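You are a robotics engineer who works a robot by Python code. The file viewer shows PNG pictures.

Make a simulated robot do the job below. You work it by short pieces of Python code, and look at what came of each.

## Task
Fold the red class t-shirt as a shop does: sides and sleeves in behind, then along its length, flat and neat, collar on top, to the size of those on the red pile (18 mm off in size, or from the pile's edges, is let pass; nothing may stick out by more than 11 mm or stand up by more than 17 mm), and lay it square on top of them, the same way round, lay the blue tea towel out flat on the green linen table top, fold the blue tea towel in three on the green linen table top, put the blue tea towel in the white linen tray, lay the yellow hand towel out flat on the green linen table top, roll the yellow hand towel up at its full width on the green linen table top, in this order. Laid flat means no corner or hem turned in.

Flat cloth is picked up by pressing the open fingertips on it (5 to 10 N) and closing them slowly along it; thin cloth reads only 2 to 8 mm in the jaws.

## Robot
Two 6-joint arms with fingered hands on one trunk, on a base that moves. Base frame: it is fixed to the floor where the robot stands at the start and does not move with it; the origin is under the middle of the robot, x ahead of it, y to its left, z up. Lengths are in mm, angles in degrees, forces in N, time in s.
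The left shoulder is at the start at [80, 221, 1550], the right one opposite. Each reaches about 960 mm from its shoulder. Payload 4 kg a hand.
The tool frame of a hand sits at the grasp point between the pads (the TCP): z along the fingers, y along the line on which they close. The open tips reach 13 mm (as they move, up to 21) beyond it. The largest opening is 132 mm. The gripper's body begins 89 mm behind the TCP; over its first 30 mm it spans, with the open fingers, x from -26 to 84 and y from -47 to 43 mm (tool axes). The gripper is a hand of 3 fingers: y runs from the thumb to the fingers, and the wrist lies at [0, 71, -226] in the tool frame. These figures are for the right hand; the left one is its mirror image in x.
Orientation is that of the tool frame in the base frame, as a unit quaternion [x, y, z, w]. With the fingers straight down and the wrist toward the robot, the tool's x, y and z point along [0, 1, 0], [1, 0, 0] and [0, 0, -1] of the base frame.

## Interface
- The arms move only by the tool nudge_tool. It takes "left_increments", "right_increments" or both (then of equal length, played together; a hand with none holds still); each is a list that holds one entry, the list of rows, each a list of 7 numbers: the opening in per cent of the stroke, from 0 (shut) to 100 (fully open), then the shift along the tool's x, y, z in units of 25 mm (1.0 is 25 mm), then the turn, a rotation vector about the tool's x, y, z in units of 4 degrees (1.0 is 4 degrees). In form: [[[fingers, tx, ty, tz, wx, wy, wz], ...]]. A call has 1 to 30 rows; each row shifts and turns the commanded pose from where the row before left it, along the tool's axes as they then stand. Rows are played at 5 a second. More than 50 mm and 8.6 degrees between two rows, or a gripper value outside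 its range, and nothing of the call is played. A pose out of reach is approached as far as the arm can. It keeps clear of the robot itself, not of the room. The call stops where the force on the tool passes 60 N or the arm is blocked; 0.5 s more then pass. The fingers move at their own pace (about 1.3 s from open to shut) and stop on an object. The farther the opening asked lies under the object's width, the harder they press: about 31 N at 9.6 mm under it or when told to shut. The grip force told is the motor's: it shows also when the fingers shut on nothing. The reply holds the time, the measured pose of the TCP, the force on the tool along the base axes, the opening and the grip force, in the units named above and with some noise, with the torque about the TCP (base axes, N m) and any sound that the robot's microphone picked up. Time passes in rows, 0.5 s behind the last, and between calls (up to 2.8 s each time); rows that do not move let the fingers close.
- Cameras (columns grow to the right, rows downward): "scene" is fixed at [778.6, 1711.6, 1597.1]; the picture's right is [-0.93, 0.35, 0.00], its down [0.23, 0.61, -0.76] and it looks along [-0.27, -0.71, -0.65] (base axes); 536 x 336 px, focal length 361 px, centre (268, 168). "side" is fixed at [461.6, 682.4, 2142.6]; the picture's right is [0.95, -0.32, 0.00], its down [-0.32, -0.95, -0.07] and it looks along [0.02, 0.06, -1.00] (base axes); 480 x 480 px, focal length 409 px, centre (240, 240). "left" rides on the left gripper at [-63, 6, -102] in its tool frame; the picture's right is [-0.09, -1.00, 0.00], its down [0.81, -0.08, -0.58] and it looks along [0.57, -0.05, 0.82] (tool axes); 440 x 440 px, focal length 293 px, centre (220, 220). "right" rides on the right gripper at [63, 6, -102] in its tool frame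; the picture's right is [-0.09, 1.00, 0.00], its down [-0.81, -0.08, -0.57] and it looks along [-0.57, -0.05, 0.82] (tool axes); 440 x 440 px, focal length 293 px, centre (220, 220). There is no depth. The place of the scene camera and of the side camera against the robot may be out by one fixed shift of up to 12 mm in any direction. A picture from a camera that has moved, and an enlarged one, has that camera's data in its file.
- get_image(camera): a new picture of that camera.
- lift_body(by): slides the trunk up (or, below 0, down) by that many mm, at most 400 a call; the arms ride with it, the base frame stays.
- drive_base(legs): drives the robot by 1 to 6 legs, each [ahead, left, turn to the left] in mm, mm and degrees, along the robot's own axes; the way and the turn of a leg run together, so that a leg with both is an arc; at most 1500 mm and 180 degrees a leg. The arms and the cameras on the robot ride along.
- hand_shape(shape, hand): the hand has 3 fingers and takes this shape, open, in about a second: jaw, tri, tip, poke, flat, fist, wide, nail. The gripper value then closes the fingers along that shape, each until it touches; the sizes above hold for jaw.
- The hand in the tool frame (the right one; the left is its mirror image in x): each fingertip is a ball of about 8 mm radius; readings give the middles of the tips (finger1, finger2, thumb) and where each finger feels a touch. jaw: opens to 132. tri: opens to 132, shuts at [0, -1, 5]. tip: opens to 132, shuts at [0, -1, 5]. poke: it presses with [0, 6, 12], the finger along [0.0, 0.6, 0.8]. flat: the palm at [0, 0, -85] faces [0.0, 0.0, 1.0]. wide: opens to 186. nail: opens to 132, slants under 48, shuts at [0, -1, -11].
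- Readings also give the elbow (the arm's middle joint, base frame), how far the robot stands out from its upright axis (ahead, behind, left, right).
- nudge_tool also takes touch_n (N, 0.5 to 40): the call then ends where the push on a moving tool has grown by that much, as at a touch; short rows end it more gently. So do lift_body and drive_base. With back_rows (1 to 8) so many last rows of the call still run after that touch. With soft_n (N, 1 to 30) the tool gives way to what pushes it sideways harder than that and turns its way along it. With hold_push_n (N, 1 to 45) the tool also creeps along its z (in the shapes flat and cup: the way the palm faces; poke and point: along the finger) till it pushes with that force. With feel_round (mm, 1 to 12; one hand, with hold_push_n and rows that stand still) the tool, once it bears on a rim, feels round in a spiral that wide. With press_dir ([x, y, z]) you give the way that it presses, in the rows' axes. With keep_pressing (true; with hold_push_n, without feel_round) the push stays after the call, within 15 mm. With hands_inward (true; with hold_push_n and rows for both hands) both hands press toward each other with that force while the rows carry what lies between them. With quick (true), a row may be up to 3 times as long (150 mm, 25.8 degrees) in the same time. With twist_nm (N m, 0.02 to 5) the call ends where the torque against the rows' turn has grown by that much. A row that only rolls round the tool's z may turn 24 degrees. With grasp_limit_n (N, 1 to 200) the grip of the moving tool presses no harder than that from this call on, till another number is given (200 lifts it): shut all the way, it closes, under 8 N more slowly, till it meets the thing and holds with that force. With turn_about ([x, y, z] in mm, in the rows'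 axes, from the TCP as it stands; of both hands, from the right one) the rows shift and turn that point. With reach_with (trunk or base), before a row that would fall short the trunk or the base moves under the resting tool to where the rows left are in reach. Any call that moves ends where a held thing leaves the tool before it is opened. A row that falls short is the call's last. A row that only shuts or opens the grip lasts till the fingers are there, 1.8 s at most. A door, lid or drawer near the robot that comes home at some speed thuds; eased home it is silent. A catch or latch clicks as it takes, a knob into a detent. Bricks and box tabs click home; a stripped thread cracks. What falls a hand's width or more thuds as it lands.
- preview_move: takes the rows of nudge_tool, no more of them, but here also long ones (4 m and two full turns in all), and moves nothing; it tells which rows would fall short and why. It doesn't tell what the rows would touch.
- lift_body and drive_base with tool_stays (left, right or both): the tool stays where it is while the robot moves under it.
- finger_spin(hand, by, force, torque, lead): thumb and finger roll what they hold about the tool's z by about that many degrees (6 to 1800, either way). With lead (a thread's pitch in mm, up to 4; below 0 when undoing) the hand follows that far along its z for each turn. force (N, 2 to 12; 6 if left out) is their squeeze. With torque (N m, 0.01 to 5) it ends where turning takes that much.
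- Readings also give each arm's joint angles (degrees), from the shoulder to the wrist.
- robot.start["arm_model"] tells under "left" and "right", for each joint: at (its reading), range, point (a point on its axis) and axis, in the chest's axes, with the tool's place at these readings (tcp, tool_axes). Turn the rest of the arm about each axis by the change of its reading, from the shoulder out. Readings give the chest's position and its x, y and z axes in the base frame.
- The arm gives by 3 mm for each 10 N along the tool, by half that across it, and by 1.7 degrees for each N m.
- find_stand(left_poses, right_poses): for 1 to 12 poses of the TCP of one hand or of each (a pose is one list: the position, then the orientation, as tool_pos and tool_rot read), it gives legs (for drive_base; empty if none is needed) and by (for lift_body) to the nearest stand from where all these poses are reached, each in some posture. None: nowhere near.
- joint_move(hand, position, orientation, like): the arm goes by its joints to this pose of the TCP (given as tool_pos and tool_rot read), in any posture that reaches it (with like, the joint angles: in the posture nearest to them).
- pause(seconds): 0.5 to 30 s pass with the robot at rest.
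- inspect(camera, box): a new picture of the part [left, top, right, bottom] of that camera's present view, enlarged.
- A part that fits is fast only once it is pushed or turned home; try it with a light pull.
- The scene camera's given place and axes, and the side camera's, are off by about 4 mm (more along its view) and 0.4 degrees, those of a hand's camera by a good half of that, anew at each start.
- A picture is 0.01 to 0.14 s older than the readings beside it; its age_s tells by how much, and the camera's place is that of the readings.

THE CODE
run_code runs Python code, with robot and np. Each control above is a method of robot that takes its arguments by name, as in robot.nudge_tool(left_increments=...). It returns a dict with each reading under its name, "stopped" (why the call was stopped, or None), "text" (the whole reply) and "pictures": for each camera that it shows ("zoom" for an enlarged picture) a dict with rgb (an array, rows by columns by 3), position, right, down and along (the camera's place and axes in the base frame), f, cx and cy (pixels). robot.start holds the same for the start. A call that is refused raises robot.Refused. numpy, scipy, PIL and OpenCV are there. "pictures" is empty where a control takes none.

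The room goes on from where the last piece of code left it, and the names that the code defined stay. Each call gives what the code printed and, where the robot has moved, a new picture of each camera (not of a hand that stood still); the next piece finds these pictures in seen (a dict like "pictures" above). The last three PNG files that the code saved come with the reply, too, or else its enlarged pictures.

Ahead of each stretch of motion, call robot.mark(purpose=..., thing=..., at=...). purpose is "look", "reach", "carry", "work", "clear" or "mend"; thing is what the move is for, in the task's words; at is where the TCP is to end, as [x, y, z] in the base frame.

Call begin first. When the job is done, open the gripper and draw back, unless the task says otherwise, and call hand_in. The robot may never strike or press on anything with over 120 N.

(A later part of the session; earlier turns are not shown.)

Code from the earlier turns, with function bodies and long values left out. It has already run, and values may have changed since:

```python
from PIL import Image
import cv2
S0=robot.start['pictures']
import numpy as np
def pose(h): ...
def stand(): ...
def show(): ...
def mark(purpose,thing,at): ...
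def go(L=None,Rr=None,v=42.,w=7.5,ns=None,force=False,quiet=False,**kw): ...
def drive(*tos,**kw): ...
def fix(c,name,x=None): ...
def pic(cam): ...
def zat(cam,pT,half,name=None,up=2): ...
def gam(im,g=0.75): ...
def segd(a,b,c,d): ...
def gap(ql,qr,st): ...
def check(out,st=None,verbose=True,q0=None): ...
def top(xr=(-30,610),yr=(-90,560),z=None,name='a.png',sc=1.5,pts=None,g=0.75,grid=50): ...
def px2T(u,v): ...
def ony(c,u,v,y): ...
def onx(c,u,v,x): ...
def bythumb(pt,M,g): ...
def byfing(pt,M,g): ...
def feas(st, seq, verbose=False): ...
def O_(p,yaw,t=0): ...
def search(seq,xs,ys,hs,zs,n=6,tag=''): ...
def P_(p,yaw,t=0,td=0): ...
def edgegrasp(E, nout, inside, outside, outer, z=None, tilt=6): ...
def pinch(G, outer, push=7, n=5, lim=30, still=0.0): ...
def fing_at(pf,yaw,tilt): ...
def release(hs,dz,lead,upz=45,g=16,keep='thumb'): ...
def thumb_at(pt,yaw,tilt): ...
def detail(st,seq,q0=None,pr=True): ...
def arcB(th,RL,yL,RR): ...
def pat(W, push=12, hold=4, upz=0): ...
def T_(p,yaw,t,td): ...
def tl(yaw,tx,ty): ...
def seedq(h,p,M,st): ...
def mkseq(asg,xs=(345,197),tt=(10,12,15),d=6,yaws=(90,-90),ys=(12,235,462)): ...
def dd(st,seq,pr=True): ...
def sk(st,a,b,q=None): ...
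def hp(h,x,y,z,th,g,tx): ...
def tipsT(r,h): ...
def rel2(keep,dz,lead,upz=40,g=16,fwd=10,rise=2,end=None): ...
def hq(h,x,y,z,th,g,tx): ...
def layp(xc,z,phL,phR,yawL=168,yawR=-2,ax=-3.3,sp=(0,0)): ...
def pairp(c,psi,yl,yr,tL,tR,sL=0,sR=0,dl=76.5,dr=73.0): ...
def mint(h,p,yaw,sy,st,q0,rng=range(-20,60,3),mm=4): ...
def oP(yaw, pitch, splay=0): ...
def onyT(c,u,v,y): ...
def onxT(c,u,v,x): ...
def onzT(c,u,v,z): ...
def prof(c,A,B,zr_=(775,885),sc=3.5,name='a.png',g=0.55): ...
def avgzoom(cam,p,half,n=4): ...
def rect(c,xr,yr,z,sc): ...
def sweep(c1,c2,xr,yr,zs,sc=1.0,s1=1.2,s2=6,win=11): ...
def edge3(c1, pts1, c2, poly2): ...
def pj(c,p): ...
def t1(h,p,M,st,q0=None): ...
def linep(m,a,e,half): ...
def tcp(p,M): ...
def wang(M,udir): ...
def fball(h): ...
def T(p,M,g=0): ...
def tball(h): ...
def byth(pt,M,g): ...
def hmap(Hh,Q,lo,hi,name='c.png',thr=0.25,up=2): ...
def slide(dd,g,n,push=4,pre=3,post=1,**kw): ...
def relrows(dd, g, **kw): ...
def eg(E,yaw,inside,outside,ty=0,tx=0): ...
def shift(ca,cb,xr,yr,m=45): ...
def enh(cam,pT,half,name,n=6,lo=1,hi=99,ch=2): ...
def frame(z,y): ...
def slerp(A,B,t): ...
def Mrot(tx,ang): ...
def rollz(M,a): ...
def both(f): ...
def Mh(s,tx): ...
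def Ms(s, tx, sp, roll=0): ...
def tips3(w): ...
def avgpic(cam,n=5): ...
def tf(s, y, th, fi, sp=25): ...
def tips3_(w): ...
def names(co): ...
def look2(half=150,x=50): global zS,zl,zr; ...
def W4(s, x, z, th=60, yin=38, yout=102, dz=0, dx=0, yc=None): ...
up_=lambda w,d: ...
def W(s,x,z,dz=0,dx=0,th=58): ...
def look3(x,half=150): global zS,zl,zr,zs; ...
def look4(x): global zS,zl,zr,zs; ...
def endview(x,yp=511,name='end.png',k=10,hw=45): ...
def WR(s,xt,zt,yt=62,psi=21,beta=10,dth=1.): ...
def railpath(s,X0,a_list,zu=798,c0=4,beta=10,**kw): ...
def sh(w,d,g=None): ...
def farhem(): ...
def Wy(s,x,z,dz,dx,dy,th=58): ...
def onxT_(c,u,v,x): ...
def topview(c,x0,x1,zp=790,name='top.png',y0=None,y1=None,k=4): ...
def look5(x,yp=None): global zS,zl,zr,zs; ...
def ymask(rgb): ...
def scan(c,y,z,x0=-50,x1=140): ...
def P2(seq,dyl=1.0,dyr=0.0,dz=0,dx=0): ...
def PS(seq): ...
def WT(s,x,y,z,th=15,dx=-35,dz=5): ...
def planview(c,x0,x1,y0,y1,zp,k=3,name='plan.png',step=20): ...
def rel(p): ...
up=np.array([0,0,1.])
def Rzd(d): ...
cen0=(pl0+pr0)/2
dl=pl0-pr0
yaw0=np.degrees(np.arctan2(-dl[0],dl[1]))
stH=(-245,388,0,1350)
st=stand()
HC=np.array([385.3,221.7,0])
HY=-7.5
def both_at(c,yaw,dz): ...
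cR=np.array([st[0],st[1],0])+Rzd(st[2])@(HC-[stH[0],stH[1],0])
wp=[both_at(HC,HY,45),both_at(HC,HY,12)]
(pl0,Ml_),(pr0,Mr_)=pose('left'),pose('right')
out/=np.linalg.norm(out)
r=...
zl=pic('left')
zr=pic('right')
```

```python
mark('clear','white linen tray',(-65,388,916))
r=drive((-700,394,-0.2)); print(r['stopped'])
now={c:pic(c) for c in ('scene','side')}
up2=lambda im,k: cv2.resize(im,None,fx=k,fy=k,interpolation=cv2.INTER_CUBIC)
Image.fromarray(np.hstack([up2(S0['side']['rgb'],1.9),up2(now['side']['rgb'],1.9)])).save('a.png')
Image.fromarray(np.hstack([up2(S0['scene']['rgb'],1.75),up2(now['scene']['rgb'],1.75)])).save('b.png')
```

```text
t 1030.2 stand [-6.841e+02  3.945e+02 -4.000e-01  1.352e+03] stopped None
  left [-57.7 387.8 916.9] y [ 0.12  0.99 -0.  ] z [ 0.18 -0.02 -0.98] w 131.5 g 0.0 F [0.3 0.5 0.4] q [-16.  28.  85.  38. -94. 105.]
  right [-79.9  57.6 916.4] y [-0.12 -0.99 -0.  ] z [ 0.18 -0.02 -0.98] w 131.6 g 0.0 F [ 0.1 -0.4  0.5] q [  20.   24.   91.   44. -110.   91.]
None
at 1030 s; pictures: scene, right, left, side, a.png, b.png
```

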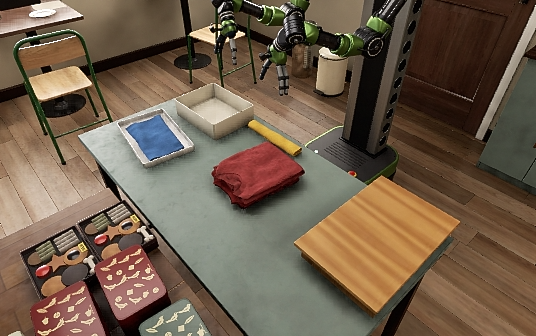

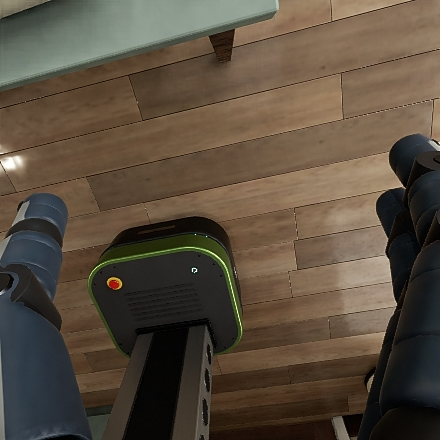

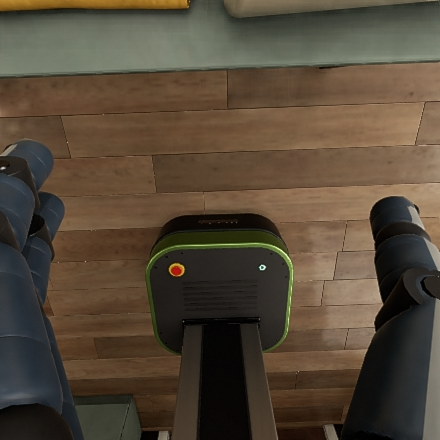

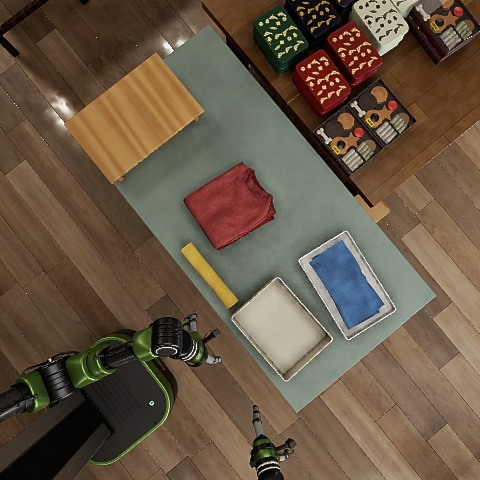

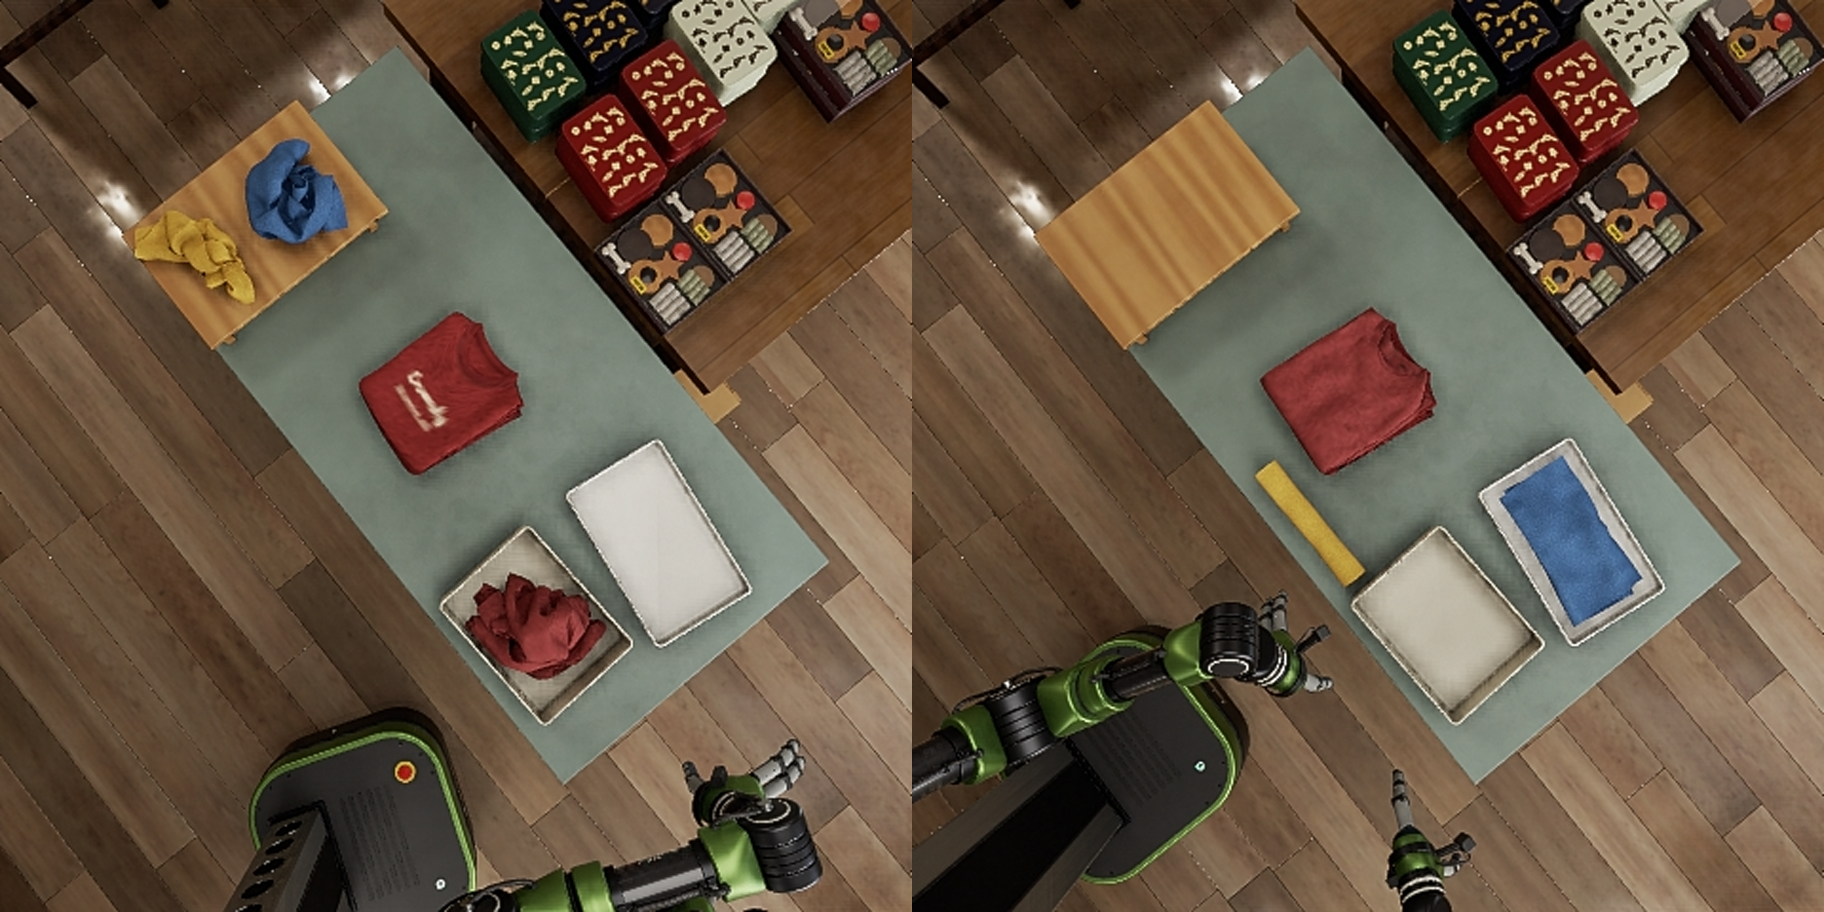

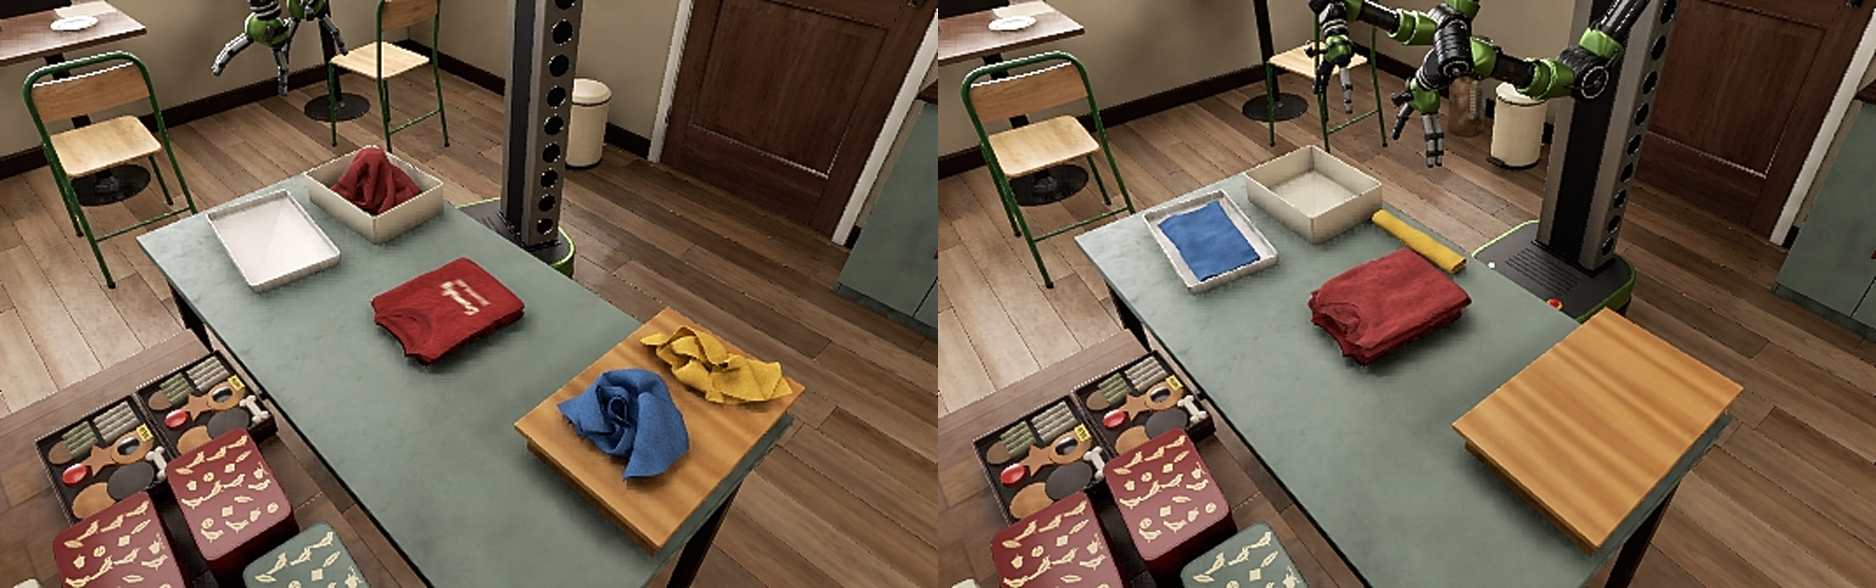

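```python
c1=zat('side',(255,665,840),170,'t.png'); p1=planview(c1,100,420,520,810,845,k=2.6,name='t.png',step=20)
c2=zat('side',(385,222,790),200,'t.png'); p2=planview(c2,225,545,50,400,795,k=2.6,name='t.png',step=20)
Image.fromarray(np.hstack([p1,p2])).save('a.png')
s1=zat('scene',(255,665,820),115,'t.png'); s2=zat('scene',(55,535,790),90,'t.png'); s3=zat('scene',(385,222,790),110,'t.png')
k=1.7
Image.fromarray(np.hstack([gam(up2(s1['rgb'],k),0.8),up2(s2['rgb'],k)])).save('b.png')
c3=zat('side',(55,528,790),150,'t.png'); a3=topview(c3,0,110,name=None)
endview(55,yp=650,name='t.png'); e=np.array(Image.open('t.png'))[...,:3]
e=cv2.resize(e,None,fx=a3.shape[0]/e.shape[0],fy=a3.shape[0]/e.shape[0])
Image.fromarray(np.hstack([a3,e[:a3.shape[0]]])).save('c.png')
import os; os.remove('t.png')
```

```text
at 1030 s; pictures: b.png, end.png, c.png
```

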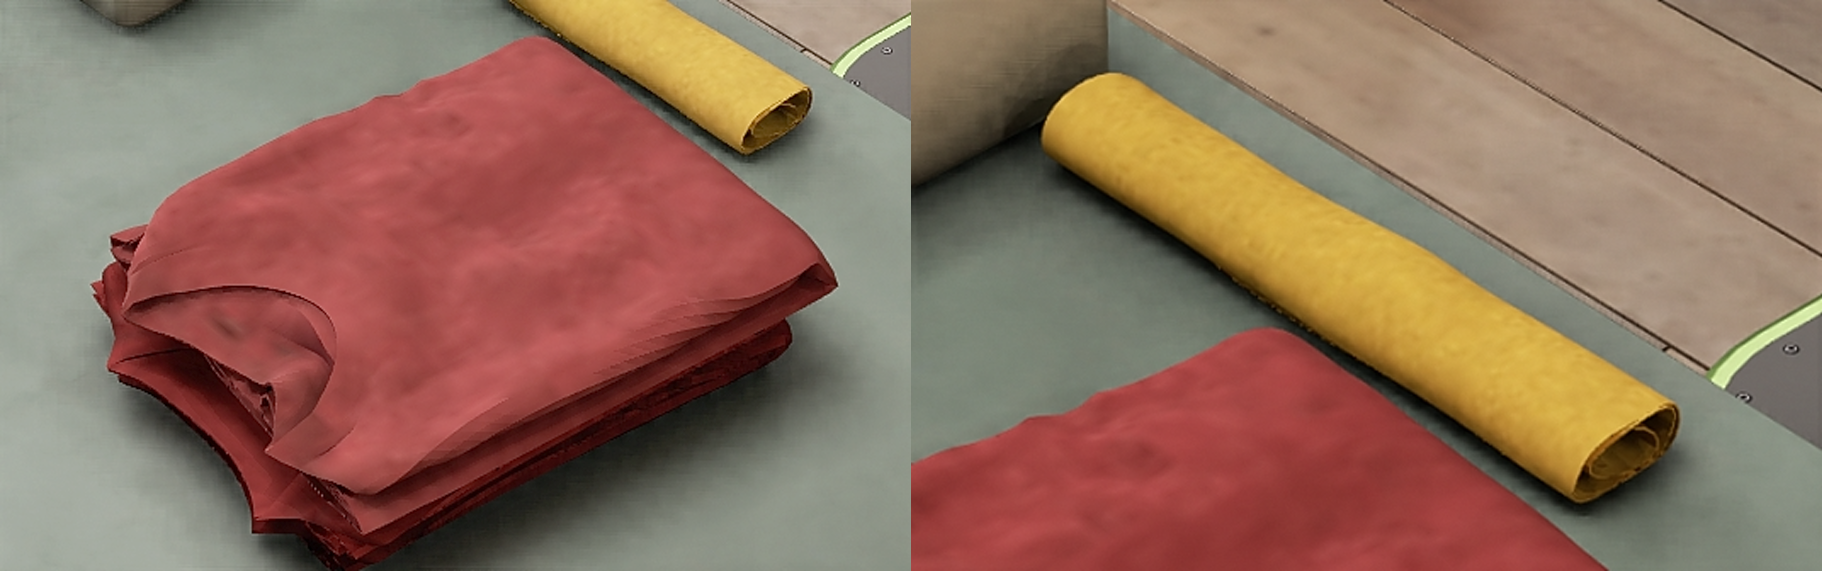

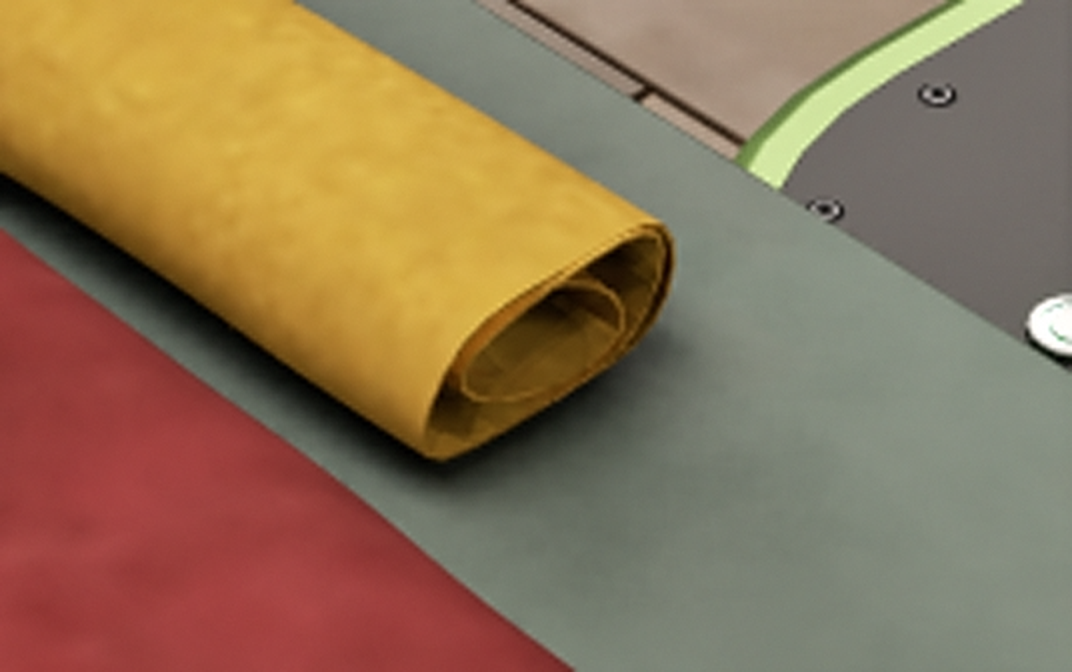

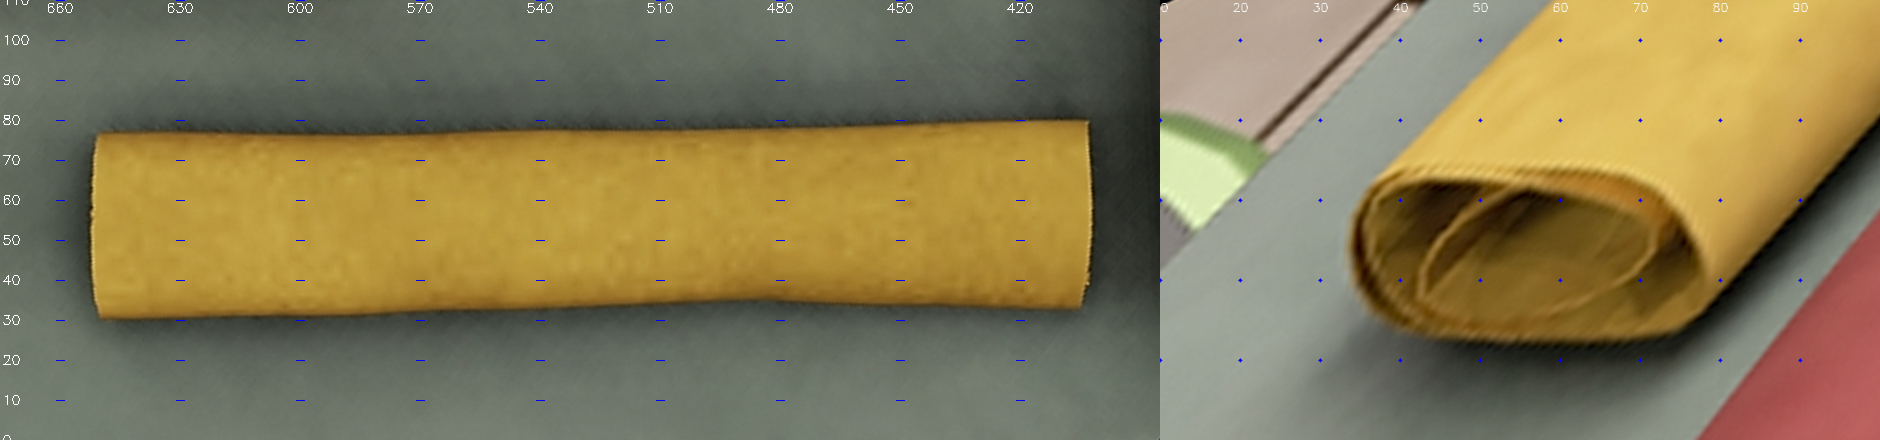

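```python
c0=fix(S0['side'],'side'); p0=planview(c0,100,420,520,810,817,k=2.2,name='a.png',step=20)
p1=planview(c1,100,420,520,810,845,k=2.2,name='a.png',step=20)
p2=planview(c2,275,495,50,400,795,k=3.2,name='a.png',step=20)
Image.fromarray(np.hstack([p0,p1])).save('a.png'); Image.fromarray(p2).save('b.png')
Image.fromarray(up2(s3['rgb'],2)).save('c.png')
```

```text
at 1030 s; pictures: a.png, b.png, c.png
```

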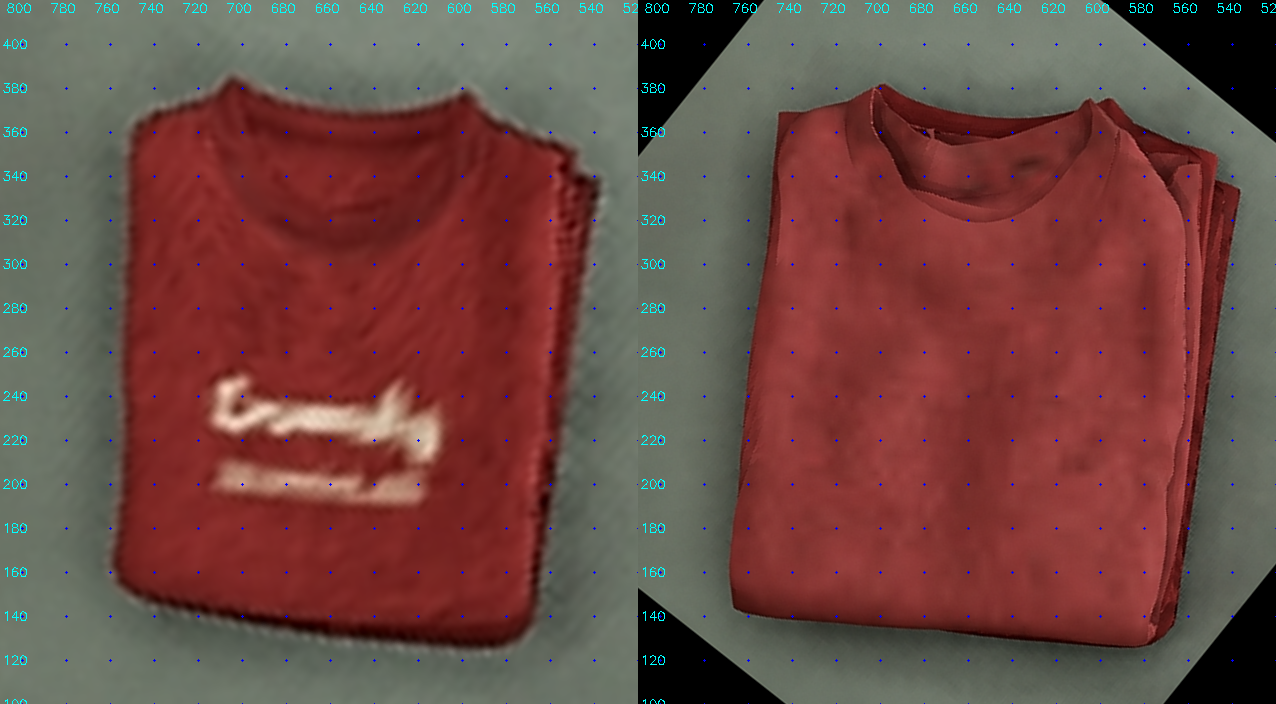

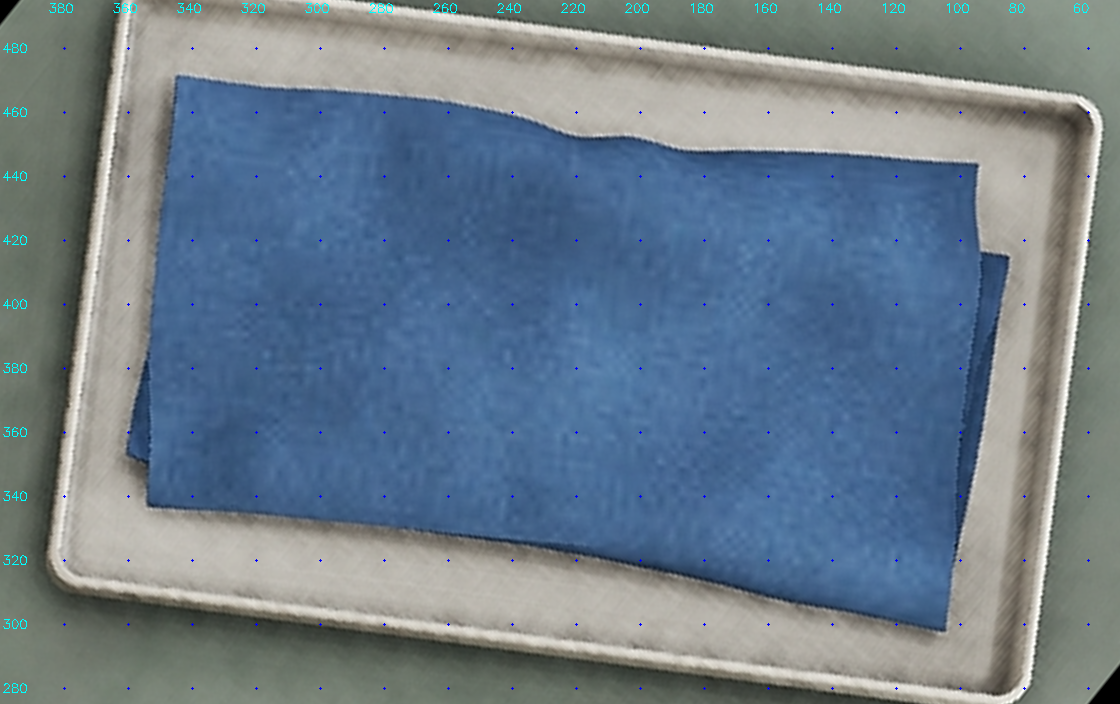

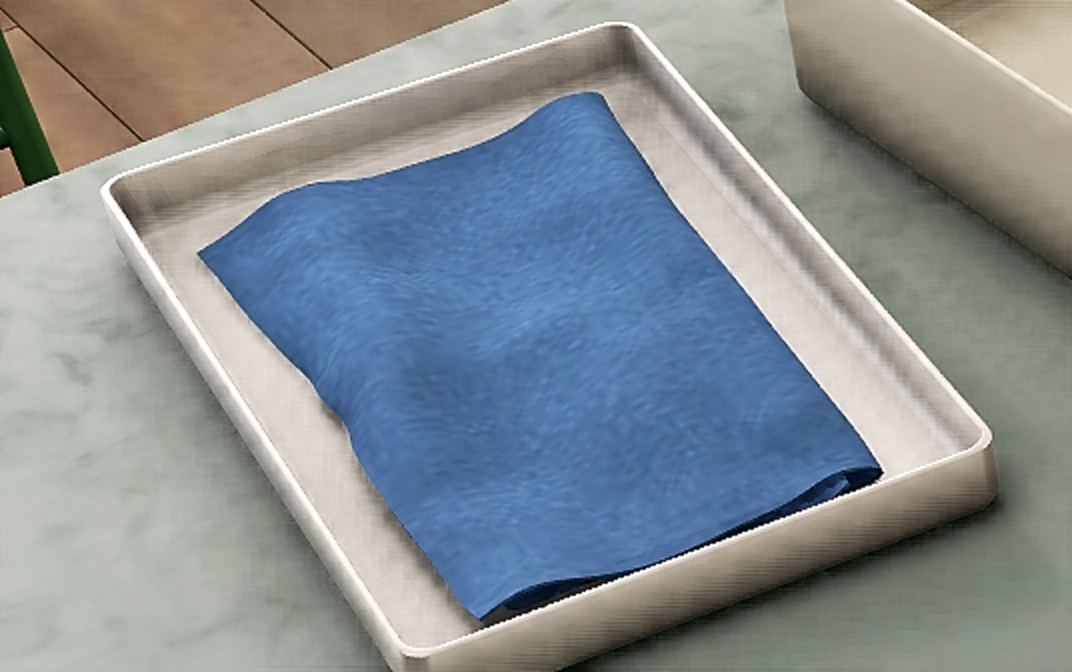

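Request:
hand_in()

```text
Handed in.
```

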